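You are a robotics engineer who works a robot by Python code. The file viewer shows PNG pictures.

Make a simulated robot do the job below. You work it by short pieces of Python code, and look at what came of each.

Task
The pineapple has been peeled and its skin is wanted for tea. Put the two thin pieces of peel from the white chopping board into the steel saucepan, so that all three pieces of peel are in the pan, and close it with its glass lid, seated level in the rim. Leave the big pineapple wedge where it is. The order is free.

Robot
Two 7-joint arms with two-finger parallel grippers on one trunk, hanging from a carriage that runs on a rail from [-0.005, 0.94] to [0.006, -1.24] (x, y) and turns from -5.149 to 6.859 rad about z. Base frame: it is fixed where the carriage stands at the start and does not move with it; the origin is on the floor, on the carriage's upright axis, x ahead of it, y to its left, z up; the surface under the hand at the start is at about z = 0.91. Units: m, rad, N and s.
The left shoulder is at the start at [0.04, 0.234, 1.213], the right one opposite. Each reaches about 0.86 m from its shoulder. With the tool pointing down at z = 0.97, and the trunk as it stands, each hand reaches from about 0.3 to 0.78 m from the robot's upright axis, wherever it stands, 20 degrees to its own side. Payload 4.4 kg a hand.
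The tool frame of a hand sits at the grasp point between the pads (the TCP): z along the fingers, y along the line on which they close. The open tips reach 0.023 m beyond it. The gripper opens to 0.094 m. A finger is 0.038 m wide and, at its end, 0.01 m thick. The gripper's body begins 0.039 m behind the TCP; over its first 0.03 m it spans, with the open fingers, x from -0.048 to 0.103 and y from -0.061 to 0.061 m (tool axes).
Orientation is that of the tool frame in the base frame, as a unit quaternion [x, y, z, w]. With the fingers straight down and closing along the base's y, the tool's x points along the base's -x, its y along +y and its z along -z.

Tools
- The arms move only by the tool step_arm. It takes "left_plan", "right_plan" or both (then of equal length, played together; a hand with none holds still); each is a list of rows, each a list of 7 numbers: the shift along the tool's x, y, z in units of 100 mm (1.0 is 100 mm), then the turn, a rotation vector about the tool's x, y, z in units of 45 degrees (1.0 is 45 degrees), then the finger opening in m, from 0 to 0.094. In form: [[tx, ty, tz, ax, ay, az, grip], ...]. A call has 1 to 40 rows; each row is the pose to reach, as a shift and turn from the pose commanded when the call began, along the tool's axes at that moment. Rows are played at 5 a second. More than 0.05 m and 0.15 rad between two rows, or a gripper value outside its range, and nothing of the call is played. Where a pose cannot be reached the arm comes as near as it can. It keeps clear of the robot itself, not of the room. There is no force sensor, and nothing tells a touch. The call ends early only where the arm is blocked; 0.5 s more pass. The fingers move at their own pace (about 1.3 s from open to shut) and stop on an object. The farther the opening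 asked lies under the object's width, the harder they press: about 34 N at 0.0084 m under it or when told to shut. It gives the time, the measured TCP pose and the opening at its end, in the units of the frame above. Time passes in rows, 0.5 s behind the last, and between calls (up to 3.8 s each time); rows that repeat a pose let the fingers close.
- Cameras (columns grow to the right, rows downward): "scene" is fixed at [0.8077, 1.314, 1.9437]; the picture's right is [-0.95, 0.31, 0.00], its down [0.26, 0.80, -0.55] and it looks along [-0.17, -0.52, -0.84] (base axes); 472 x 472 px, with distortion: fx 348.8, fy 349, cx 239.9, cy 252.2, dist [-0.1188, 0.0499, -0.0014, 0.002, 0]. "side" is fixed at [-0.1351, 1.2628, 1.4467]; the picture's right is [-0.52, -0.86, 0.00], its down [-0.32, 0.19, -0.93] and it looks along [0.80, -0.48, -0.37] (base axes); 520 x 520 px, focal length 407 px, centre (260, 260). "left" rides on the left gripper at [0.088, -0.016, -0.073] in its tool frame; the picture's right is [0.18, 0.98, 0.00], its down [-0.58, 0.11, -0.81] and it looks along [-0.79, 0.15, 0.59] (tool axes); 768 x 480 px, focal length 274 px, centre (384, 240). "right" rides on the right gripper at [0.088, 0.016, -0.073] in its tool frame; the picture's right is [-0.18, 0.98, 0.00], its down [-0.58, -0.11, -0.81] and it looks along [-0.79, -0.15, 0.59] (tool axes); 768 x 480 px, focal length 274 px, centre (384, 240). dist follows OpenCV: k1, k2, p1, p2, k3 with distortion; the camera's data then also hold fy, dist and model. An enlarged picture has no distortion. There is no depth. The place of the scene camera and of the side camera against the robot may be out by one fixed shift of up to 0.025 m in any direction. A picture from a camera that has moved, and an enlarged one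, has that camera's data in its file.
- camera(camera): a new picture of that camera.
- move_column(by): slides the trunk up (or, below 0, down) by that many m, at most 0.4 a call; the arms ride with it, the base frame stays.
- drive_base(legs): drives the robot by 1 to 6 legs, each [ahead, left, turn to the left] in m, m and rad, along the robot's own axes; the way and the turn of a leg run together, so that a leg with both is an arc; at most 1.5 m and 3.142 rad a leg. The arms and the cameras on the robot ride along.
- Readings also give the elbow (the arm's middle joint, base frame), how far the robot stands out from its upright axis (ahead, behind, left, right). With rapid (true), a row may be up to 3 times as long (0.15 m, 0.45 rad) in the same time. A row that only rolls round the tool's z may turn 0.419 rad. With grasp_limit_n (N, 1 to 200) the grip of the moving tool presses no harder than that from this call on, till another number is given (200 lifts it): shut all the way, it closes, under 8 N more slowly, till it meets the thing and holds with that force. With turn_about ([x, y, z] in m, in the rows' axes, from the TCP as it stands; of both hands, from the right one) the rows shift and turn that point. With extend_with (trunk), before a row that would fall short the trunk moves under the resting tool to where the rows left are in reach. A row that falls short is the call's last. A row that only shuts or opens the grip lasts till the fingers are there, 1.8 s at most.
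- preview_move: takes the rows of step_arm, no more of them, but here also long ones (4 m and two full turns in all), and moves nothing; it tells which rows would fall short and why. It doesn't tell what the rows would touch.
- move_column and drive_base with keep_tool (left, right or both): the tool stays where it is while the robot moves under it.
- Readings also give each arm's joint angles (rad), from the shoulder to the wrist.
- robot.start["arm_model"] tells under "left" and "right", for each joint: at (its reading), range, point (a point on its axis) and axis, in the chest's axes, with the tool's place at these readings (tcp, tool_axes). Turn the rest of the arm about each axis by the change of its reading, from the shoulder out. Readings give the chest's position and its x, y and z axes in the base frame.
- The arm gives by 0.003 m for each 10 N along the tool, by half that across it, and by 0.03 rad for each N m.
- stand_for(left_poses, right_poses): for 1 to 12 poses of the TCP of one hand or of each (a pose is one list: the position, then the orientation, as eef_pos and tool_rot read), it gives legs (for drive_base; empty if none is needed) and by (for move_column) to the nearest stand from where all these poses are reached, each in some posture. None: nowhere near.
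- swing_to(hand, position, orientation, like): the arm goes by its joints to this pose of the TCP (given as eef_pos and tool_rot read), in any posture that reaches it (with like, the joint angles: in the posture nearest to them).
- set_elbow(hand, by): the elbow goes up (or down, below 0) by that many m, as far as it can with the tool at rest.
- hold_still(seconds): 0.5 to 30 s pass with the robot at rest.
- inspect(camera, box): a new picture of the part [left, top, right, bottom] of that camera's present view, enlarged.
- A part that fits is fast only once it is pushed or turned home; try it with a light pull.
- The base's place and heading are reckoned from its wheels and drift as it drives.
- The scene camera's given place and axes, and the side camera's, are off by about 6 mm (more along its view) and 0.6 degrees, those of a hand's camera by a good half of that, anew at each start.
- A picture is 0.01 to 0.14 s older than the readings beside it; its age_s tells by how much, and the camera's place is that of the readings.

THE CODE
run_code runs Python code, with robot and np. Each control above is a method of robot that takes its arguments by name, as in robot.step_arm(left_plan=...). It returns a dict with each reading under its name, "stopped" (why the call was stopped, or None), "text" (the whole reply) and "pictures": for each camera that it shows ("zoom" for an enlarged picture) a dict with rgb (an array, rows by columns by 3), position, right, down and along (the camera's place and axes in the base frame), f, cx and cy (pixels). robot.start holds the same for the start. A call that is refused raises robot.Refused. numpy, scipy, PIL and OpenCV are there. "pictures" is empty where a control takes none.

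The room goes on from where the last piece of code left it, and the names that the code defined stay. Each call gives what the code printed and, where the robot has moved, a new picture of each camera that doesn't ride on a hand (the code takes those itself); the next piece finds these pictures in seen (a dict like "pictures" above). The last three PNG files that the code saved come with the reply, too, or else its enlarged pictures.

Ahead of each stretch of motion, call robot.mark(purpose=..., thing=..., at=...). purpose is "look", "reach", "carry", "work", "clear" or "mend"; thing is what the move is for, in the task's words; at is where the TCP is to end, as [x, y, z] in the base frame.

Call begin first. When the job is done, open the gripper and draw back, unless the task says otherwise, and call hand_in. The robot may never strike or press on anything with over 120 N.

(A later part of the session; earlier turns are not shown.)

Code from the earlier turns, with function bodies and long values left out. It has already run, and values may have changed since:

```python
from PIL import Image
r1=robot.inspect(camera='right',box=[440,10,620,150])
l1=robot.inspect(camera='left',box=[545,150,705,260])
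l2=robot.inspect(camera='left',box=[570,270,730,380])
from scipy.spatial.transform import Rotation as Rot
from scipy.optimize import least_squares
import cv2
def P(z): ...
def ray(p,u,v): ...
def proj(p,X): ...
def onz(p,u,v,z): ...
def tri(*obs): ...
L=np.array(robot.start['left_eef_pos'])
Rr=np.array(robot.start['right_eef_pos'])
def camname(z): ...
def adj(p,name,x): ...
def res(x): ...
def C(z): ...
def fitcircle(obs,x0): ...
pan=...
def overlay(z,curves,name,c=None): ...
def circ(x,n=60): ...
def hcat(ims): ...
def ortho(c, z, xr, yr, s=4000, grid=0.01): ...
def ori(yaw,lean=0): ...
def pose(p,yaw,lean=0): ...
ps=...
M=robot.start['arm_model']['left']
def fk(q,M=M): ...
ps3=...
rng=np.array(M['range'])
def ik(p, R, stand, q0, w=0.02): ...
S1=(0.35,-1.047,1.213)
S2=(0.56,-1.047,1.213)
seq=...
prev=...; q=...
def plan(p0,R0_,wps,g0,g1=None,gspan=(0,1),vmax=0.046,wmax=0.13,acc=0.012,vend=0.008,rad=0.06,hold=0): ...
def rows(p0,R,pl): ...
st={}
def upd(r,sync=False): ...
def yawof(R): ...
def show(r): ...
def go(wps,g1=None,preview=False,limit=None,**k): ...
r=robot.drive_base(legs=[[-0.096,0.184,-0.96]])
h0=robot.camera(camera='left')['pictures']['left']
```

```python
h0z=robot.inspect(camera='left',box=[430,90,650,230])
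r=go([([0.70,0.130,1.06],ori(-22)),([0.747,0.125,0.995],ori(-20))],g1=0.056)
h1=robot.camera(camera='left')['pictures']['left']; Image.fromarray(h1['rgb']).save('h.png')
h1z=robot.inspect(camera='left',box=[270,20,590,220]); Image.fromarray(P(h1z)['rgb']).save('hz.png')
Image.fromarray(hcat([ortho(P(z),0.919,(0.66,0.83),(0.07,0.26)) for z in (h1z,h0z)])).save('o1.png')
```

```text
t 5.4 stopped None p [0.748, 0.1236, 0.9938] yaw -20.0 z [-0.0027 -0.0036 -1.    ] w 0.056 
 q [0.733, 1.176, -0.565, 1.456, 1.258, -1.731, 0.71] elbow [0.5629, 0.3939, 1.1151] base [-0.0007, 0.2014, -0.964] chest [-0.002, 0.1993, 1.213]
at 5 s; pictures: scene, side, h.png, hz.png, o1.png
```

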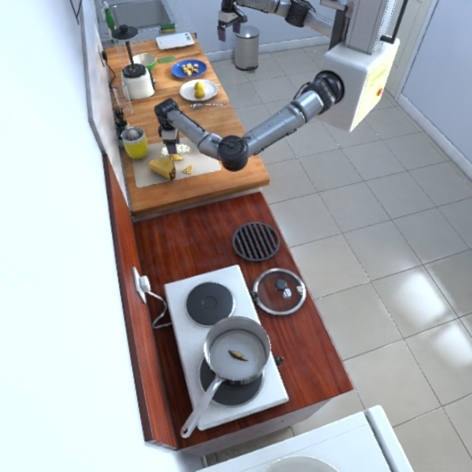

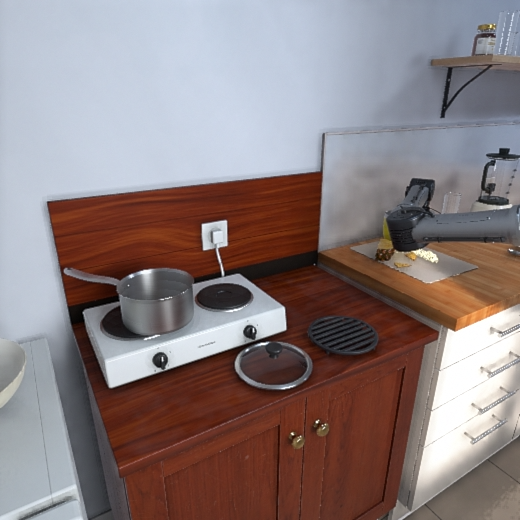

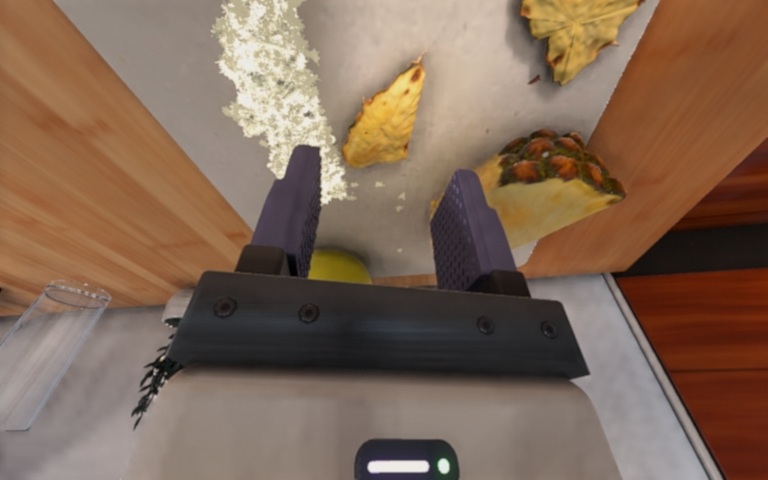

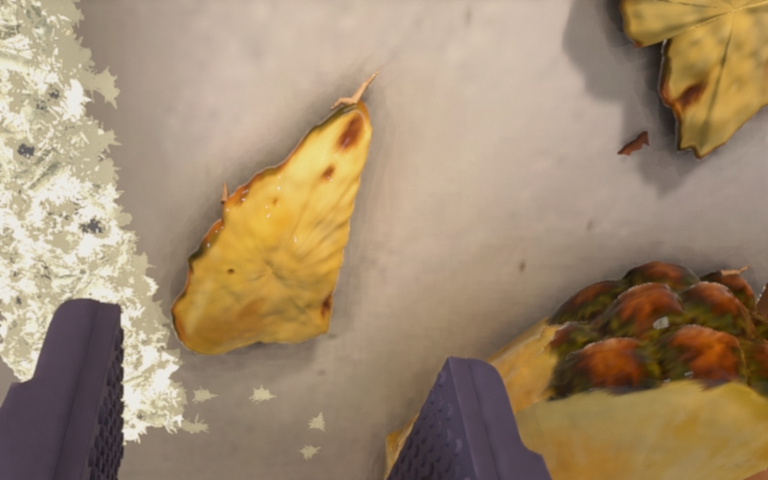

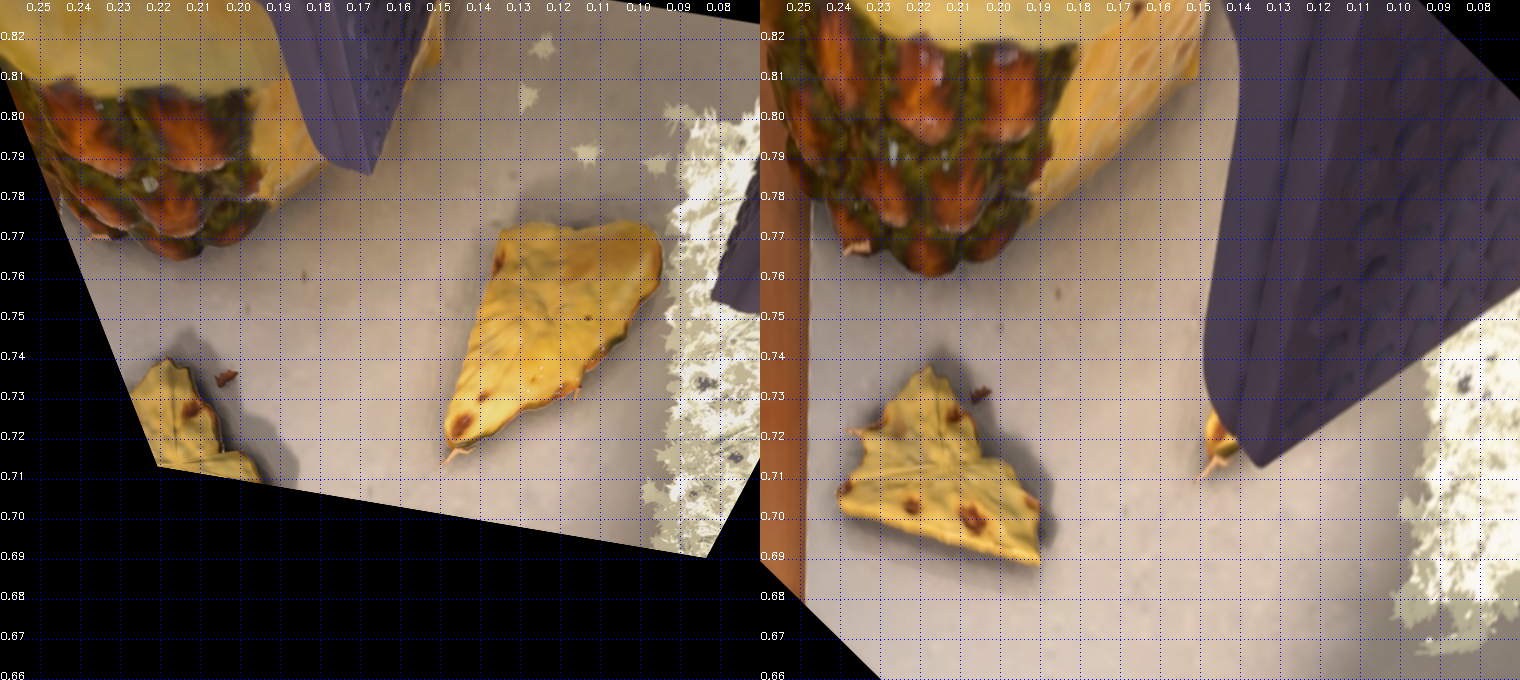

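```python
Image.fromarray(P(h0z)['rgb']).save('a.png')
zb=robot.inspect(camera='scene',box=[150,120,200,170]); Image.fromarray(P(zb)['rgb']).save('b.png')
im=P(h1z)['rgb'].copy()
T,Rt=st['p'],st['R']
for sy in(-1,1):
    for x in(-0.019,0.019):
        for t in (0,0.01):
            q=proj(h1z,T+Rt.apply([x,sy*(0.028+t),0.023]))[0]; cv2.circle(im,(int(q[0]),int(q[1])),3,(0,255,0),-1); print(sy,x,t,q)
Image.fromarray(im).save('c.png')
```

```text
-1 -0.019 0 [122.3945 450.3017]
-1 -0.019 0.01 [ 74.0771 444.3279]
-1 0.019 0 [122.2064 296.8221]
-1 0.019 0.01 [ 60.4379 287.1247]
1 -0.019 0 [375.4295 481.5861]
1 -0.019 0.01 [417.7134 486.814 ]
1 0.019 0 [439.9507 346.7068]
1 0.019 0.01 [492.1279 354.8984]
at 5 s; pictures: a.png, b.png, c.png
```

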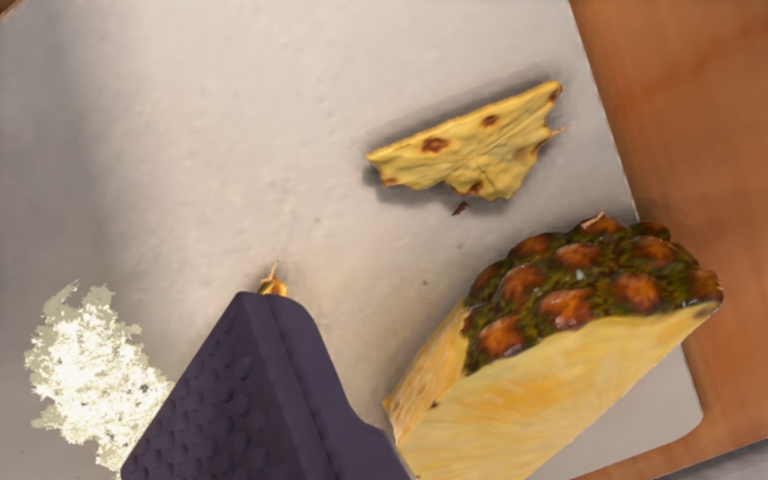

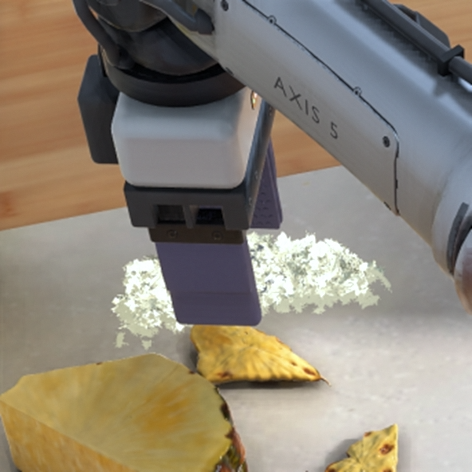

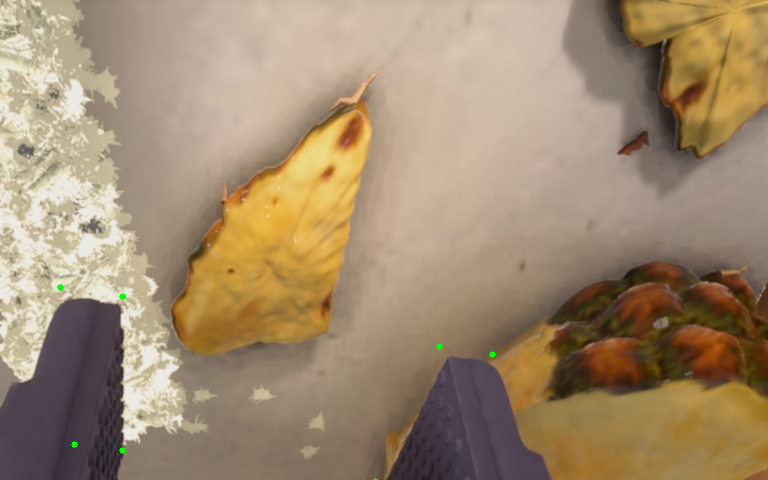

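```python
views={}  # id -> (pic, camname, stand, shot)
def reg(name,z,cam,stand=0,shot=None): views[name]=(P(z),cam,stand,shot)
for n in 'z1 z2 z3 f1 f2 za zb'.split(): reg(n,globals()[n],'scene')
for n in 's1 s2 s3 f3 sa'.split(): reg(n,globals()[n],'side')
reg('r1',r1,'right',0,'r0');reg('l1',l1,'left',0,'l0');reg('l2',l2,'left',0,'l0')
reg('h0z',h0z,'left',1,'h0');reg('h1z',h1z,'left',1,'h1');reg('h1',h1,'left',1,'h1');reg('h0',h0,'left',1,'h0')
standc={1:np.array([0,0.2,0])}
KN=[('f1',223,382,L+[0,0.056,-0.023],0),('f2',250,384,Rr+[0,0.056,-0.023],0),('f3',239,436,L+[0,0.056,-0.023],0),
    ('zb',218,325,st['p']+st['R'].apply([0,0.037,0.0225]),1)]
PT={'A1':[('z1',317,306),('r1',615,97),('h0z',560,83)],
 'A2':[('z1',319,264),('r1',468,81),('s1',269,314),('h0z',367,156),('za',378,238),('sa',349,291)],
 'A3':[('z1',274,295),('r1',508,222),('h1z',699,156),('za',262,321),('sa',121,252)],
 'Aspot1':[('r1',518,101),('h0z',434,145),('za',364,268),('sa',278,284)],
 'Aspot2':[('r1',564,103),('h0z',490,121),('za',364,298),('sa',227,292)],
 'Aspot3':[('r1',503,188),('h0z',476,187),('h1z',691,95),('za',294,296)],
 'Bspike':[('r1',325,181),('h0z',277,261),('h1z',377,72),('za',292,187),('sa',378,243)],
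 'Bspot':[('r1',308,214),('h1z',351,132),('za',267,171),('sa',371,212)],
 'Bspot2':[('r1',291,238),('h1z',328,173),('za',246,161),('sa',367,194)],
 'Bspot3':[('r1',268,328),('h1z',326,305),('za',157,176),('sa',277,155)],
 'Bdot':[('r1',219,301),('h1z',231,270)],
 'crumb':[('za',265,302),('r1',470,216),('h0z',460,208),('h1z',634,144)],
 'S1':[('r1',394,297),('h1z',521,266),('h0z',425,283),('sa',139,215)],
 'c1':[('r1',198,402),('h1z',261,394),('sa',235,127)],
 'c2':[('r1',232,426),('h1z',318,421),('sa',156,121)],
 'knob':[('z3',251,189),('s3',255,176),('l1',415,347)],
 'hole':[('z2',83,442),('s2',46,160),('l2',344,440)],
}
class BA:
    def __init__(s):
        s.idx={};s.sig=[]
        def add(k,sg): s.idx[k]=slice(len(s.sig),len(s.sig)+len(sg)); s.sig+=list(sg)
        add('shift',[.02]*3)
        for c in('scene','side'): add(c,[.004]*3+[.006]*3)
        for c in('left','right'): add(c,[.002]*3+[.0035]*3)
        for v in views.values():
            if v[3] and v[3] not in s.idx: add(v[3],[.0005]*3+[.0015]*3)
        for k in standc: add(('st',k),[.001,.003,.003])
        s.sig=np.array(s.sig); s.n=len(s.sig)
    def T(s,k,x):
        if k==0: return np.eye(3),np.zeros(3)
        e=x[s.idx[('st',k)]]; R=Rot.from_euler('z',e[2]).as_matrix(); return R,standc[k]-R@standc[k]+[e[0],e[1],0]
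    def cam(s,n,x=None):
        x=s.x if x is None else x
        p,c,k,shot=views[n]; p=dict(p); B=np.array([p['right'],p['down'],p['along']]).T; o=p['position'].copy(); e=x[s.idx[c]]
        o=o+B@e[:3]; B=B@Rot.from_rotvec(e[3:]).as_matrix()
        if c in('scene','side'): o=o+x[s.idx['shift']]
        else:
            e=x[s.idx[shot]]; o=o+e[:3]; B=Rot.from_rotvec(e[3:]).as_matrix()@B
            R,t=s.T(k,x); o=R@o+t; B=R@B
        p['position']=o;p['right'],p['down'],p['along']=B.T; return p
    def solve(s,circles=()):
        X0=np.concatenate([tri(*[(views[n][0],u,v) for n,u,v in o])[0] for o in PT.values()]+[np.array(c[0]) for c in circles])
        npt=len(PT)
        def f(x):
            cs={n:s.cam(n,x) for n in views}; r=list(x[:s.n]/s.sig)
            for n,u,v,X,k in KN:
                R,t=s.T(k,x); r+=list((proj(cs[n],R@X+t)[0]-[u,v])/4)
            for j,ob in enumerate(PT.values()):
                X=x[s.n+3*j:s.n+3*j+3]
                for n,u,v in ob: r+=list((proj(cs[n],X)[0]-[u,v])/2.0)
            for j,(c0,obs) in enumerate(circles):
                c=x[s.n+3*npt+4*j:][:4]
                for n,pp in obs:
                    for u,v in pp:
                        def g(u,v): 
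                            Q=onz(cs[n],u,v,c[2]); return np.hypot(*(Q[:2]-c[:2]))-c[3]
                        g0=g(u,v); r.append(g0/np.hypot(g(u+1,v)-g0,g(u,v+1)-g0)/2.5)
            return np.array(r)
        so=least_squares(f,np.r_[np.zeros(s.n),X0],loss='soft_l1',x_scale=0.003); s.x=so.x
        cov=np.linalg.inv(so.jac.T@so.jac); sd=np.sqrt(np.diag(cov))
        print('cost',so.cost,len(so.fun))
        for k,v in s.idx.items(): print(k,s.x[v])
        s.pts={k:s.x[s.n+3*j:s.n+3*j+3] for j,k in enumerate(PT)}
        for j,k in enumerate(PT): print(k,s.pts[k],sd[s.n+3*j:s.n+3*j+3])
        s.circ=[s.x[s.n+3*npt+4*j:][:4] for j in range(len(circles))]
        for j,c in enumerate(s.circ): print('circle',c,sd[s.n+3*npt+4*j:][:4])
    def local(s,X,k):
        R,t=s.T(k,s.x); return R.T@(np.array(X)-t)
ba=BA(); ba.solve()
for n,pp in (('h0z',[(575,20),(630,190)]),('r1',[(672,10),(560,300)]),('za',[(200,413),(440,360)]),('sa',[(100,322),(400,458)])):
    print(n,[[round(onz(ba.cam(n),u,v,z)[1],4) for z in(0.910,0.914)] for u,v in pp])
```

```text
cost 10.945072024981123 192
shift [ 0.0105  0.0007 -0.0043]
scene [-0.0021  0.0001 -0.0016 -0.0007 -0.0102 -0.0027]
side [ 0.0011  0.0019 -0.0007 -0.0003 -0.0054 -0.003 ]
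left [ 0.0006 -0.     -0.0001 -0.0023  0.0008  0.0005]
right [-0.0007  0.0037 -0.0004 -0.0012 -0.0013  0.0033]
r0 [ 0.     -0.      0.0001  0.0002 -0.0003 -0.0005]
l0 [ 0.0001  0.      0.0001  0.     -0.0003 -0.0004]
h0 [ 0.0002  0.      0.0001 -0.0001 -0.0006  0.0001]
h1 [-0.0003 -0.     -0.0002 -0.0001  0.0004  0.0003]
('st', 1) [-0.0005  0.0005  0.0018]
A1 [0.7057 0.2428 0.9187] [0.0015 0.0019 0.0019]
A2 [0.6904 0.1923 0.92  ] [0.0013 0.0018 0.0014]
A3 [0.7398 0.2203 0.9191] [0.0013 0.0018 0.0014]
Aspot1 [0.6988 0.209  0.9225] [0.0013 0.0018 0.0014]
Aspot2 [0.7022 0.224  0.9223] [0.0013 0.0018 0.0014]
Aspot3 [0.7262 0.2137 0.921 ] [0.0013 0.0018 0.0015]
Bspike [0.7137 0.1531 0.9171] [0.0013 0.0019 0.0015]
Bspot [0.7217 0.1472 0.9221] [0.0013 0.0019 0.0015]
Bspot2 [0.7281 0.1418 0.924 ] [0.0014 0.0019 0.0015]
Bspot3 [0.7611 0.1382 0.9231] [0.0015 0.0019 0.0015]
Bdot [0.7443 0.1175 0.9283] [0.0019 0.0019 0.0025]
crumb [0.7367 0.2075 0.9157] [0.0014 0.0018 0.0015]
S1 [0.763  0.1876 0.9152] [0.0015 0.0019 0.0015]
c1 [0.7937 0.1156 0.9162] [0.0017 0.002  0.0017]
c2 [0.808  0.1312 0.9162] [0.0017 0.002  0.0017]
knob [0.5353 0.8329 0.9109] [0.0018 0.0023 0.0021]
hole [0.9257 1.1956 1.0389] [0.0033 0.0035 0.0034]
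h0z [[np.float64(0.2528), np.float64(0.252)], [np.float64(0.2518), np.float64(0.251)]]
r1 [[np.float64(0.2548), np.float64(0.2524)], [np.float64(0.2549), np.float64(0.2524)]]
za [[np.float64(0.2498), np.float64(0.254)], [np.float64(0.2502), np.float64(0.2543)]]
sa [[np.float64(0.2434), np.float64(0.2511)], [np.float64(0.2458), np.float64(0.2534)]]
at 5 s; pictures: none, as the robot has not moved
```

```python
c=ba.cam('h1z')
Bo=[(362,100,.920),(371,118,.921),(364,165,.921),(352,220,.921),(338,280,.921),(330,325,.921),(320,338,.922),(255,343,.924),(205,354,.925),(183,345,.925),(172,312,.925),(189,262,.924),(222,210,.923),(255,175,.922),(285,160,.922),(315,127,.921)]
Bp=np.array([ba.local(onz(c,u,v,z),1) for u,v,z in Bo]); print(Bp)
heap=np.array([ba.local(onz(c,u,v,0.916),1) for u,v in [(117,95),(120,195),(140,245),(160,300),(180,360),(186,400)]]);print(heap)
for yaw in(-15,-20,-25,-30,-35):
    R=ori(yaw); y=R.apply([0,1,0]); x=R.apply([-1,0,0]); a=Bp@y; b=Bp@x
    print(yaw,'w %.4f'%(a.max()-a.min()),'contacts along',b[a.argmax()]-b.mean(),b[a.argmin()]-b.mean(),'centre',(a.max()+a.min())/2*y+b.mean()*x)
im=ortho(c,0.922,(0.68,0.83),(0.06,0.23),s=5000)
def draw(im,T,yaw,w,xr,yr,s=5000):
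    R=ori(yaw)
    for sy in(-1,1):
        for th,col in((0.01,(0,255,0)),(0.02,(255,0,0))):
            q=[np.array(T)+R.apply([x,sy*(w/2+t),0]) for x,t in((-.019,0),(.019,0),(.019,th),(-.019,th))]
            cv2.polylines(im,[np.array([[(yr[1]-a[1])*s,(xr[1]-a[0])*s] for a in q]).astype(np.int32)],True,col,1)
    return im
Image.fromarray(draw(im,[0.745,0.1295,0],-27,0.050,(0.68,0.83),(0.06,0.23))).save('o1.png')
```

```text
[[0.7175 0.1482 0.92  ]
 [0.7207 0.1497 0.921 ]
 [0.7297 0.1478 0.921 ]
 [0.7414 0.1444 0.921 ]
 [0.7562 0.1399 0.921 ]
 [0.7691 0.1367 0.921 ]
 [0.772  0.1337 0.922 ]
 [0.7693 0.1166 0.924 ]
 [0.7699 0.1028 0.925 ]
 [0.7661 0.0978 0.925 ]
 [0.7558 0.0979 0.925 ]
 [0.7437 0.1056 0.924 ]
 [0.7333 0.116  0.923 ]
 [0.7274 0.1245 0.922 ]
 [0.7254 0.1314 0.922 ]
 [0.7205 0.1383 0.921 ]]
[[0.7099 0.0991 0.916 ]
 [0.7296 0.0925 0.916 ]
 [0.7421 0.093  0.916 ]
 [0.7578 0.0931 0.916 ]
 [0.7778 0.0928 0.916 ]
 [0.793  0.0903 0.916 ]]
-15 w 0.0414 contacts along -0.020087376079490404 0.01803618414522523 centre [0.7437 0.1226 0.    ]
-20 w 0.0410 contacts along 0.019442324606889883 0.020167743940376237 centre [0.7438 0.1241 0.    ]
-25 w 0.0408 contacts along 0.01785055493794363 0.02214581502652424 centre [0.7443 0.1257 0.    ]
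-30 w 0.0402 contacts along 0.016122931767459936 0.02395534308831171 centre [0.7451 0.1273 0.    ]
-35 w 0.0400 contacts along 0.014272603350933277 0.011327277808634961 centre [0.7459 0.1285 0.    ]
at 5 s; pictures: o1.png
```

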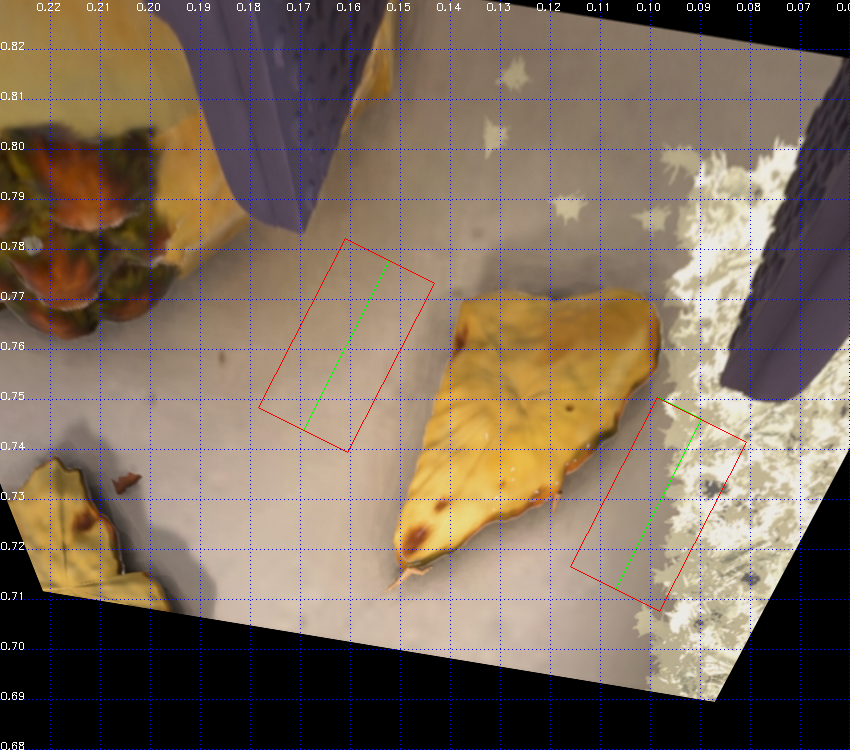

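```python
r=go([([0.749,0.127,0.962],ori(-35),0.015),([0.749,0.127,0.9398],ori(-35))],g1=0.049,vend=0.004,acc=0.008)
h2=robot.camera(camera='left')['pictures']['left']
h2z=robot.inspect(camera='left',box=[240,110,560,310]); Image.fromarray(P(h2z)['rgb']).save('hz.png')
zc=robot.inspect(camera='scene',box=[150,130,200,180]); sc=robot.inspect(camera='side',box=[380,235,435,280])
Image.fromarray(hcat([P(zc)['rgb'],P(sc)['rgb']])).save('b.png')
```

```text
t 7.2 stopped None p [0.7482, 0.127, 0.938] yaw -34.9 z [-0.005  -0.0026 -1.    ] w 0.0491 
 q [0.654, 1.155, -0.6, 1.41, 1.239, -1.611, 0.429] elbow [0.5611, 0.3932, 1.0973] base [-0.0007, 0.2014, -0.964] chest [-0.002, 0.1993, 1.213]
at 8 s; pictures: scene, side, hz.png, b.png
```

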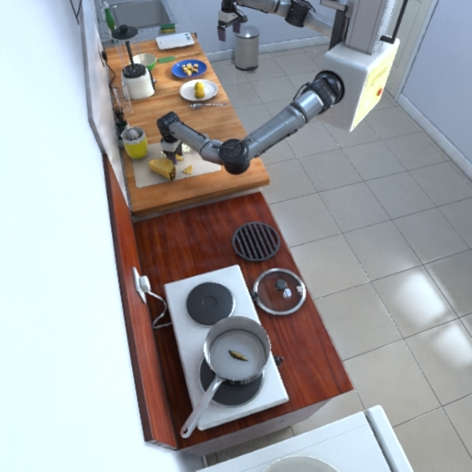

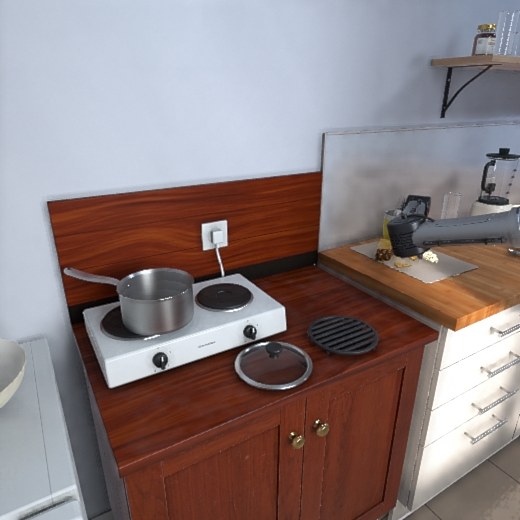

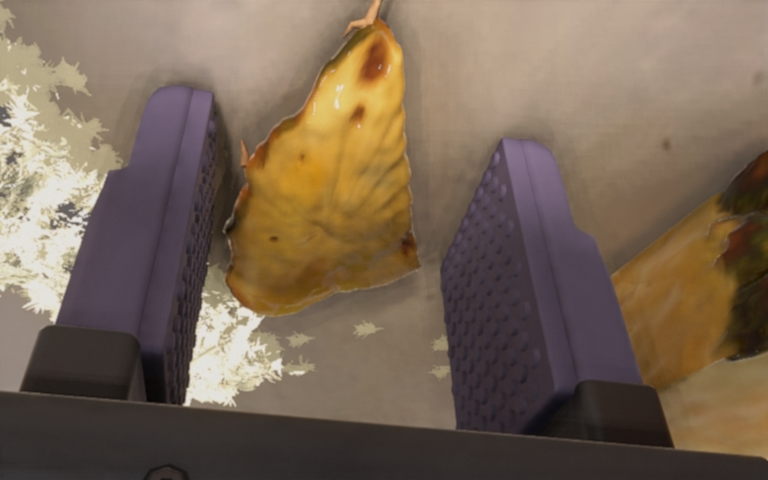

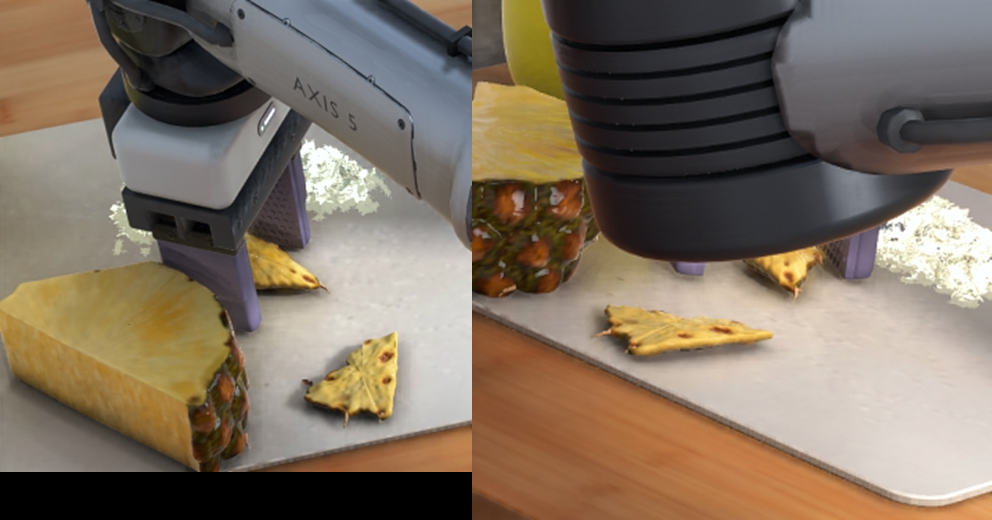

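```python
def grip(g,limit=None,n=1):
    kw={} if limit is None else dict(grasp_limit_n=limit)
    r=robot.step_arm(left_plan=[[0,0,0,0,0,0,g]]*n,**kw); st['g']=g; upd(r); show(r); return r
r=grip(0.0,12)
h3z=robot.inspect(camera='left',box=[240,110,560,310])
```

```text
t 9.9 stopped None p [0.7483, 0.127, 0.9384] yaw -34.9 z [-0.0031 -0.0032 -1.    ] w 0.038 
 q [0.656, 1.157, -0.6, 1.41, 1.239, -1.611, 0.431] elbow [0.5611, 0.3932, 1.0973] base [-0.0007, 0.2014, -0.964] chest [-0.002, 0.1993, 1.213]
at 10 s; pictures: scene, side, 043_zoom.png
```

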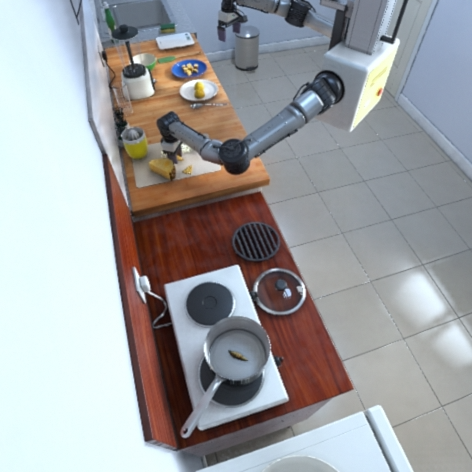

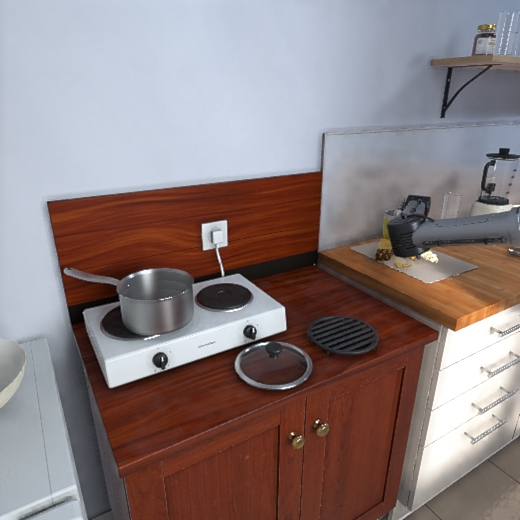

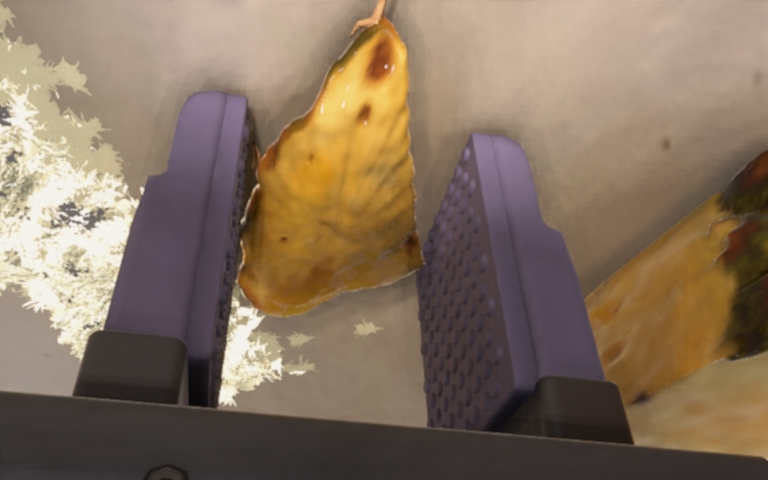

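```python
robot.mark(purpose='carry',thing='the longer thin piece of peel, into the steel saucepan',at=[0.742,1.022,1.0])
r=go([([0.749,0.127,1.02],ori(-35),0.035),([0.735,0.20,1.065],ori(-25))],acc=0.008,vend=0.012)
h4z=robot.inspect(camera='left',box=[240,110,560,310])
```

```text
t 12.0 stopped None p [0.7353, 0.199, 1.0621] yaw -25.3 z [ 0.0011 -0.0043 -1.    ] w 0.0377 
 q [0.616, 1.445, -0.475, 1.611, 1.475, -1.716, 0.62] elbow [0.5473, 0.4653, 1.1817] base [-0.0007, 0.2014, -0.964] chest [-0.002, 0.1993, 1.213]
at 12 s; pictures: scene, side, 046_zoom.png
```

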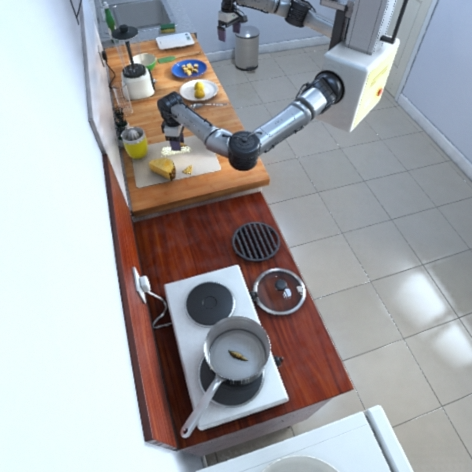

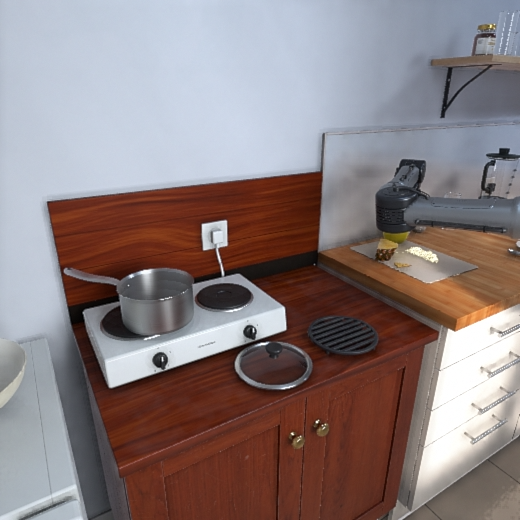

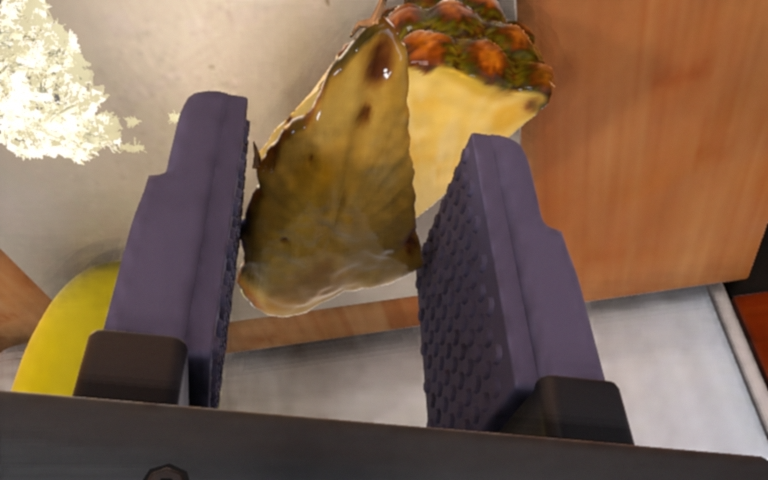

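```python
hd=-0.964; d=Rot.from_euler('z',-hd).apply([-0.0017,0.34,0])
r=robot.drive_base(legs=[[float(d[0]),float(d[1]),0.0]]); upd(r,True); show(r)
pl=go([([0.73,0.80,1.10],ori(5),0.1),([0.742,1.022,1.095],ori(30),0.04),([0.742,1.022,1.0],ori(30))],preview=True)
```

```text
t 14.1 stopped None p [0.7323, 0.5409, 1.0644] yaw -24.7 z [-0.0028 -0.0035 -1.    ] w 0.0377 
 q [0.616, 1.447, -0.475, 1.611, 1.478, -1.716, 0.621] elbow [0.548, 0.8057, 1.1804] base [-0.0015, 0.5341, -0.953] chest [-0.0035, 0.5361, 1.2136]
16 rows; every row is in reach
at 14 s; pictures: scene, side
```

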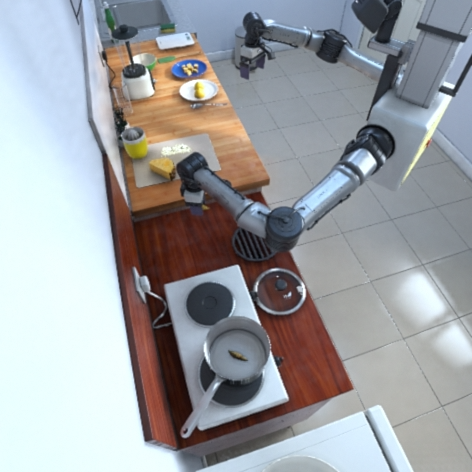

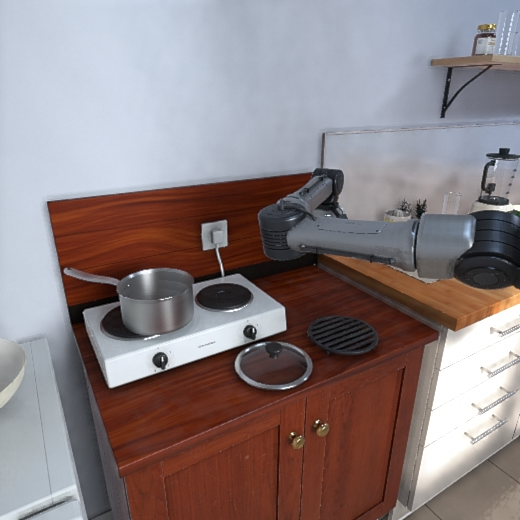

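```python
standc[2]=np.array([0,0.535,0]); 
g0=robot.camera(camera='left')['pictures']['left']
r=go([([0.735,0.82,1.10],ori(-2),0.1),([0.742,1.015,1.088],ori(15))],acc=0.010,vend=0.010)
g1=robot.camera(camera='left')['pictures']['left']; Image.fromarray(g1['rgb']).save('h.png')
zd=robot.inspect(camera='scene',box=[175,270,305,400]); sd=robot.inspect(camera='side',box=[90,190,240,340])
Image.fromarray(hcat([P(zd)['rgb'],P(sd)['rgb']])).save('b.png')
print(onz(ba.cam('z2'),247,200,0.947),onz(ba.cam('z2'),218,185,0.947),onz(ba.cam('z2'),276,215,0.947))
```

```text
t 17.5 stopped None p [0.7438, 1.0123, 1.086] yaw 14.9 z [ 0.002   0.0003 -1.    ] w 0.0377 
 q [0.841, 2.042, -1.475, 0.944, 2.173, -1.321, 0.058] elbow [0.4336, 0.9221, 1.3097] base [-0.0015, 0.534, -0.953] chest [-0.0022, 0.5347, 1.2152]
[0.7441 1.0302 0.947 ] [0.7663 1.0081 0.947 ] [0.7222 1.0518 0.947 ]
at 17 s; pictures: scene, side, h.png, b.png
```

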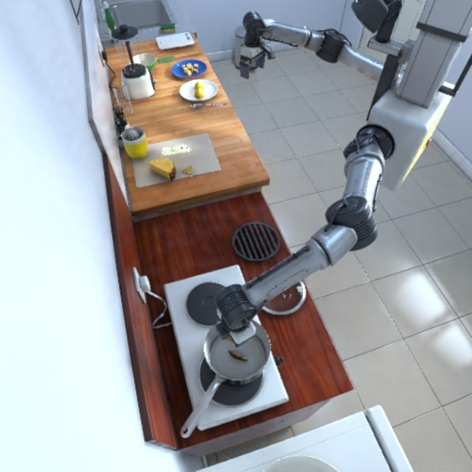

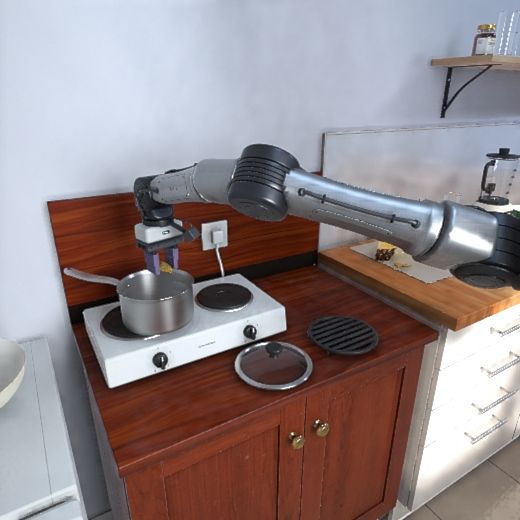

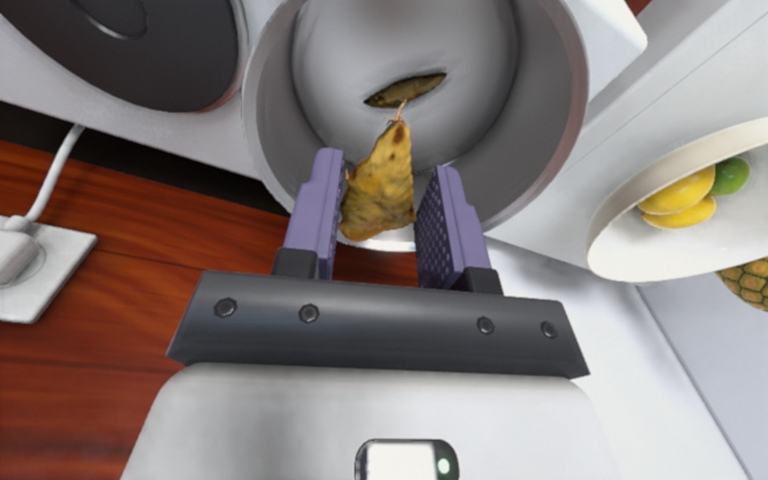

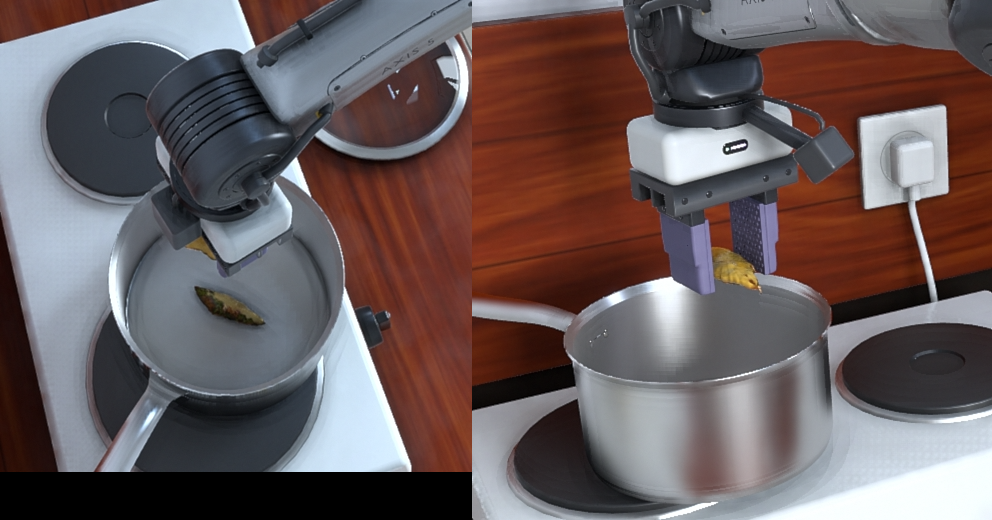

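```python
reg('g1',g1,'left',2,'g1'); reg('zd',zd,'scene'); reg('sd',sd,'side')
pG,RG=st['p'].copy(),st['R']
def edgepts(pic,curve,half=5,step=1):
    # snap projected curve points to the strongest gradient along the normal
    g=cv2.GaussianBlur(pic['rgb'].astype(np.float32),(0,0),0.8); q=proj(pic,curve); out=[]
    for i in range(1,len(q)-1,step):
        t=q[i+1]-q[i-1]; n=np.array([t[1],-t[0]])/np.linalg.norm(t); s=np.arange(-half,half+.01,.25)
        pp=(q[i]+s[:,None]*n).astype(np.float32)
        if pp.min()<1 or pp[:,0].max()>g.shape[1]-2 or pp[:,1].max()>g.shape[0]-2: continue
        v=cv2.remap(g,pp[None,:,0],pp[None,:,1],cv2.INTER_LINEAR)[0]; d=np.linalg.norm(v[2:]-v[:-2],axis=1); out.append(pp[1+d.argmax()])
    return np.array(out)
im=g1['rgb'].copy()
for a in proj(g1,circ(pan)): cv2.circle(im,(int(round(a[0])),int(round(a[1]))),1,(0,255,0),-1)
Image.fromarray(cv2.resize(im[:280,220:620],None,fx=3,fy=3,interpolation=cv2.INTER_CUBIC)).save('a.png')
o,d=ray(ba.cam('sd'),341,182); cp=g1['position']; t=(cp[:2]-o[:2])@d[:2]/(d[:2]@d[:2]); X=o+t*d; print('camera low corner',X,RG.inv().apply(X-pG))
print(proj(ba.cam('sd'),[cp,pG+RG.apply([0.019,0.029,0.023]),pG+RG.apply([0.019,-0.019,0.023])]))
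```

```text
camera low corner [0.6625 0.9743 1.1493] [ 0.0882 -0.0158 -0.0635]
[[337.9477 168.2553]
 [229.7257 298.246 ]
 [291.4055 277.4951]]
at 17 s; pictures: a.png
```

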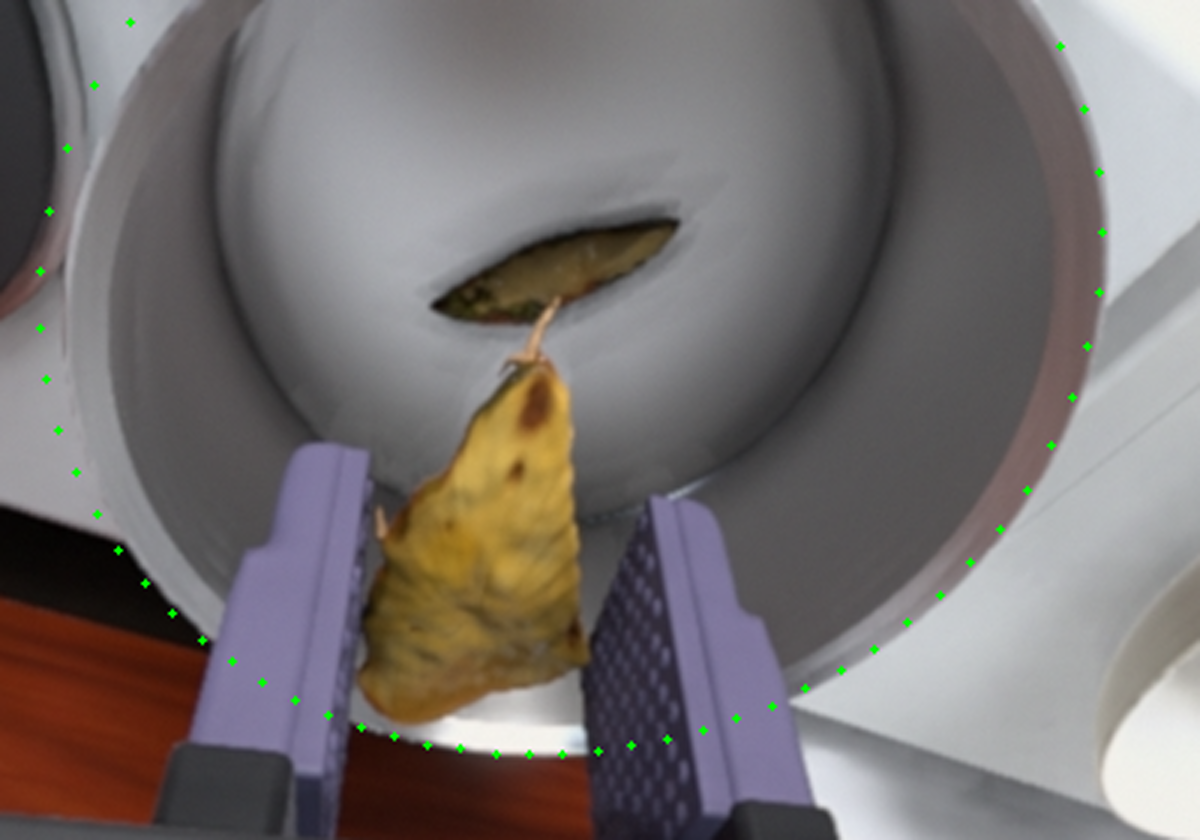

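```python
r=go([([0.747,1.031,1.055],ori(18),0.02),([0.747,1.031,0.988],ori(18))],acc=0.008,vend=0.005)
if not r['stopped']:
    robot.mark(purpose='clear',thing='the longer thin piece of peel',at=[0.747,1.031,0.988])
    r=grip(0.056)
g2=robot.camera(camera='left')['pictures']['left']; Image.fromarray(g2['rgb']).save('h.png')
se=robot.inspect(camera='side',box=[90,210,240,340]); Image.fromarray(P(se)['rgb']).save('b.png')
```

```text
t 19.2 stopped None p [0.7502, 1.0298, 0.9854] yaw 17.8 z [ 0.0003 -0.002  -1.    ] w 0.0377 
 q [1.033, 1.894, -1.824, 0.801, 2.269, -1.18, 0.01] elbow [0.4625, 0.9144, 1.251] base [-0.0015, 0.534, -0.953] chest [-0.0022, 0.5347, 1.2152]
t 20.0 stopped None p [0.7502, 1.0298, 0.9854] yaw 17.8 z [ 0.0003 -0.002  -1.    ] w 0.0561 
 q [1.033, 1.894, -1.824, 0.801, 2.269, -1.18, 0.01] elbow [0.4625, 0.9144, 1.251] base [-0.0015, 0.534, -0.953] chest [-0.0022, 0.5347, 1.2152]
at 20 s; pictures: scene, side, h.png, b.png
```

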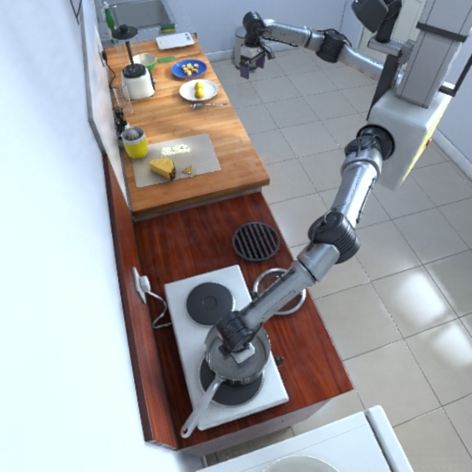

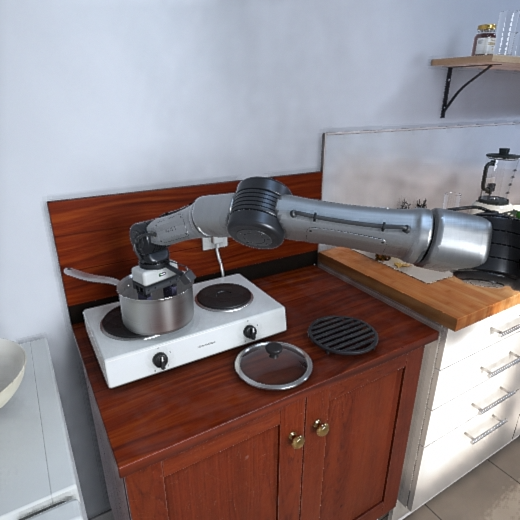

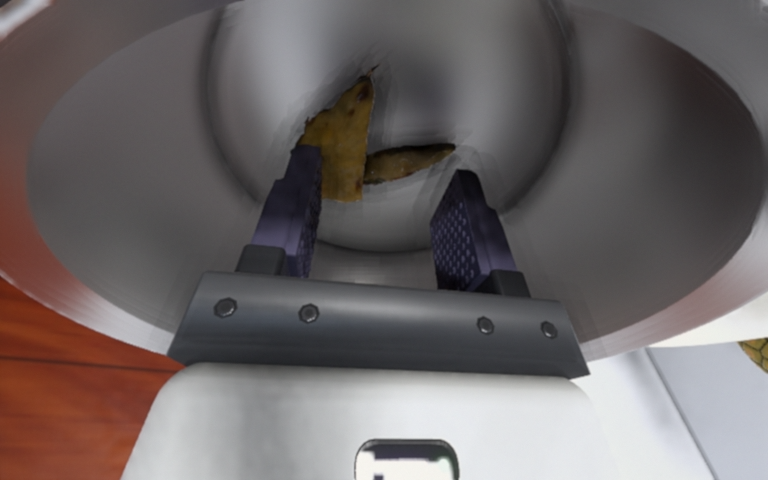

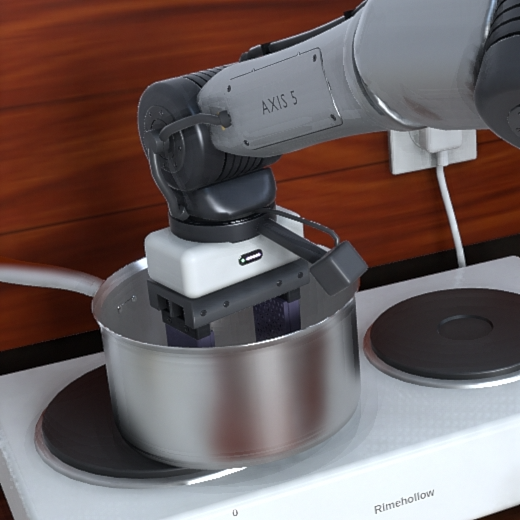

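```python
c=ba.cam('r1')
Ao=[(468,81),(540,85),(615,95),(615,108),(600,127),(584,143),(578,162),(552,188),(510,222),(497,217),(495,198),(487,185),(489,160),(471,161),(466,140),(455,134),(464,105)]
Ap=np.array([onz(c,u,v,0.9195) for u,v in Ao])
for yaw in(20,25,30,35,38,42,46,50):
    R=ori(yaw); y=R.apply([0,1,0]); x=R.apply([-1,0,0]); a=Ap@y; b=Ap@x
    print(yaw,'w %.4f'%(a.max()-a.min()),'contacts along %.4f %.4f'%(b[a.argmax()]-b.mean(),b[a.argmin()]-b.mean()),'centre',(a.max()+a.min())/2*y+b.mean()*x)
Image.fromarray(draw(ortho(c,0.9195,(0.66,0.80),(0.14,0.29),s=5000),[0.7095,0.2235,0],38,0.052,(0.66,0.80),(0.14,0.29))).save('o1.png')
wp=[([0.747,1.031,1.10],ori(18),0.035),([0.71,0.62,1.11],ori(28),0.15),([0.709,0.24,1.06],ori(38),0.05),([0.709,0.2245,0.99],ori(38))]
pl=go(wp,preview=True)
```

```text
20 w 0.0463 contacts along 0.0021 -0.0168 centre [0.714  0.2203 0.    ]
25 w 0.0448 contacts along 0.0002 -0.0184 centre [0.7134 0.2209 0.    ]
30 w 0.0430 contacts along 0.0025 -0.0199 centre [0.7127 0.2213 0.    ]
35 w 0.0409 contacts along 0.0048 -0.0213 centre [0.7118 0.2217 0.    ]
38 w 0.0406 contacts along 0.0062 0.0162 centre [0.7117 0.2214 0.    ]
42 w 0.0412 contacts along 0.0080 0.0151 centre [0.7119 0.2205 0.    ]
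46 w 0.0416 contacts along 0.0098 0.0140 centre [0.7122 0.2197 0.    ]
50 w 0.0418 contacts along 0.0115 0.0128 centre [0.7127 0.2189 0.    ]
25 rows; every row is in reach
at 20 s; pictures: scene, side, o1.png
```

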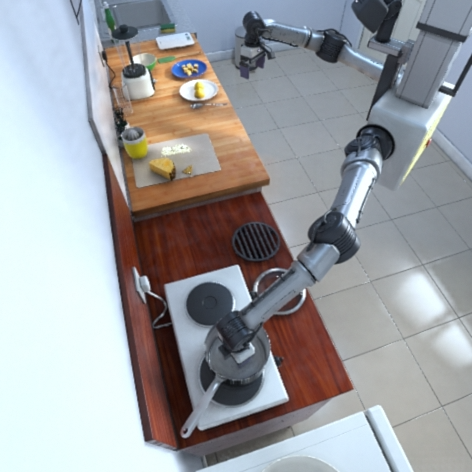

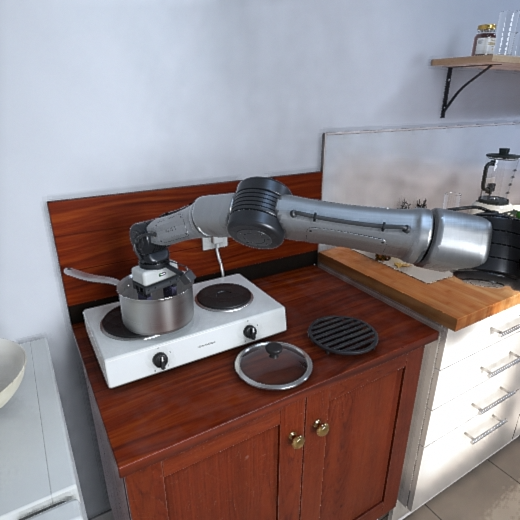

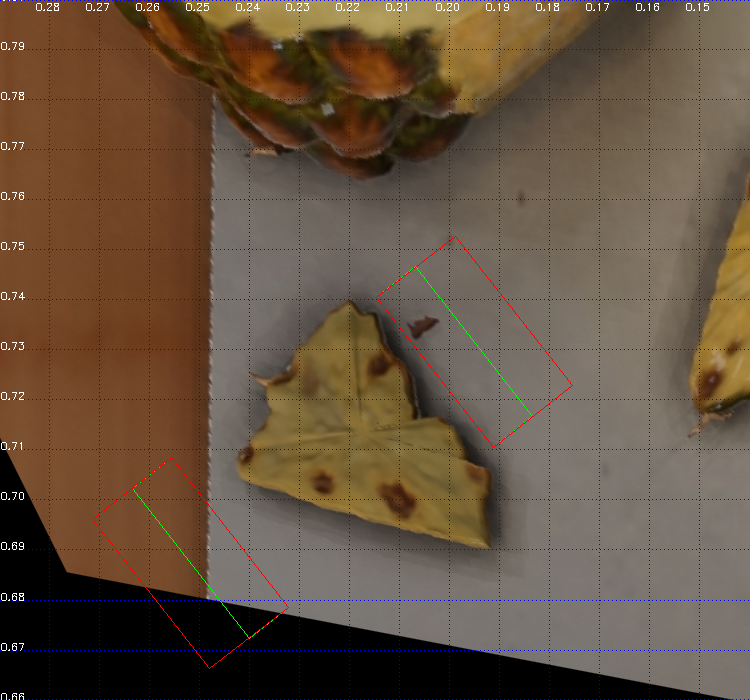

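```python
robot.mark(purpose='reach',thing='the flat thin piece of peel',at=[0.712,0.222,0.938])
wp=[([0.747,1.031,1.10],ori(18),0.035),([0.71,0.62,1.11],ori(28),0.15),([0.711,0.24,1.06],ori(37),0.05),([0.712,0.223,0.99],ori(37))]
r=go(wp,acc=0.010,vend=0.007)
k1=robot.camera(camera='left')['pictures']['left']; Image.fromarray(k1['rgb']).save('h.png')
k1z=robot.inspect(camera='left',box=[240,20,560,220]); Image.fromarray(P(k1z)['rgb']).save('hz.png')
ze=robot.inspect(camera='scene',box=[160,130,215,185]); sf=robot.inspect(camera='side',box=[375,225,435,285])
Image.fromarray(hcat([P(ze)['rgb'],P(sf)['rgb']])).save('b.png')
pK,RK=st['p'].copy(),st['R']
```

```text
t 26.7 stopped None p [0.7108, 0.2215, 0.9885] yaw 36.7 z [ 0.0019  0.0006 -1.    ] w 0.0561 
 q [1.312, 0.668, -1.201, 0.932, 1.281, -1.614, 1.817] elbow [0.5583, 0.5093, 1.1445] base [-0.0015, 0.534, -0.953] chest [-0.0026, 0.5342, 1.2144]
at 27 s; pictures: scene, side, h.png, hz.png, b.png
```

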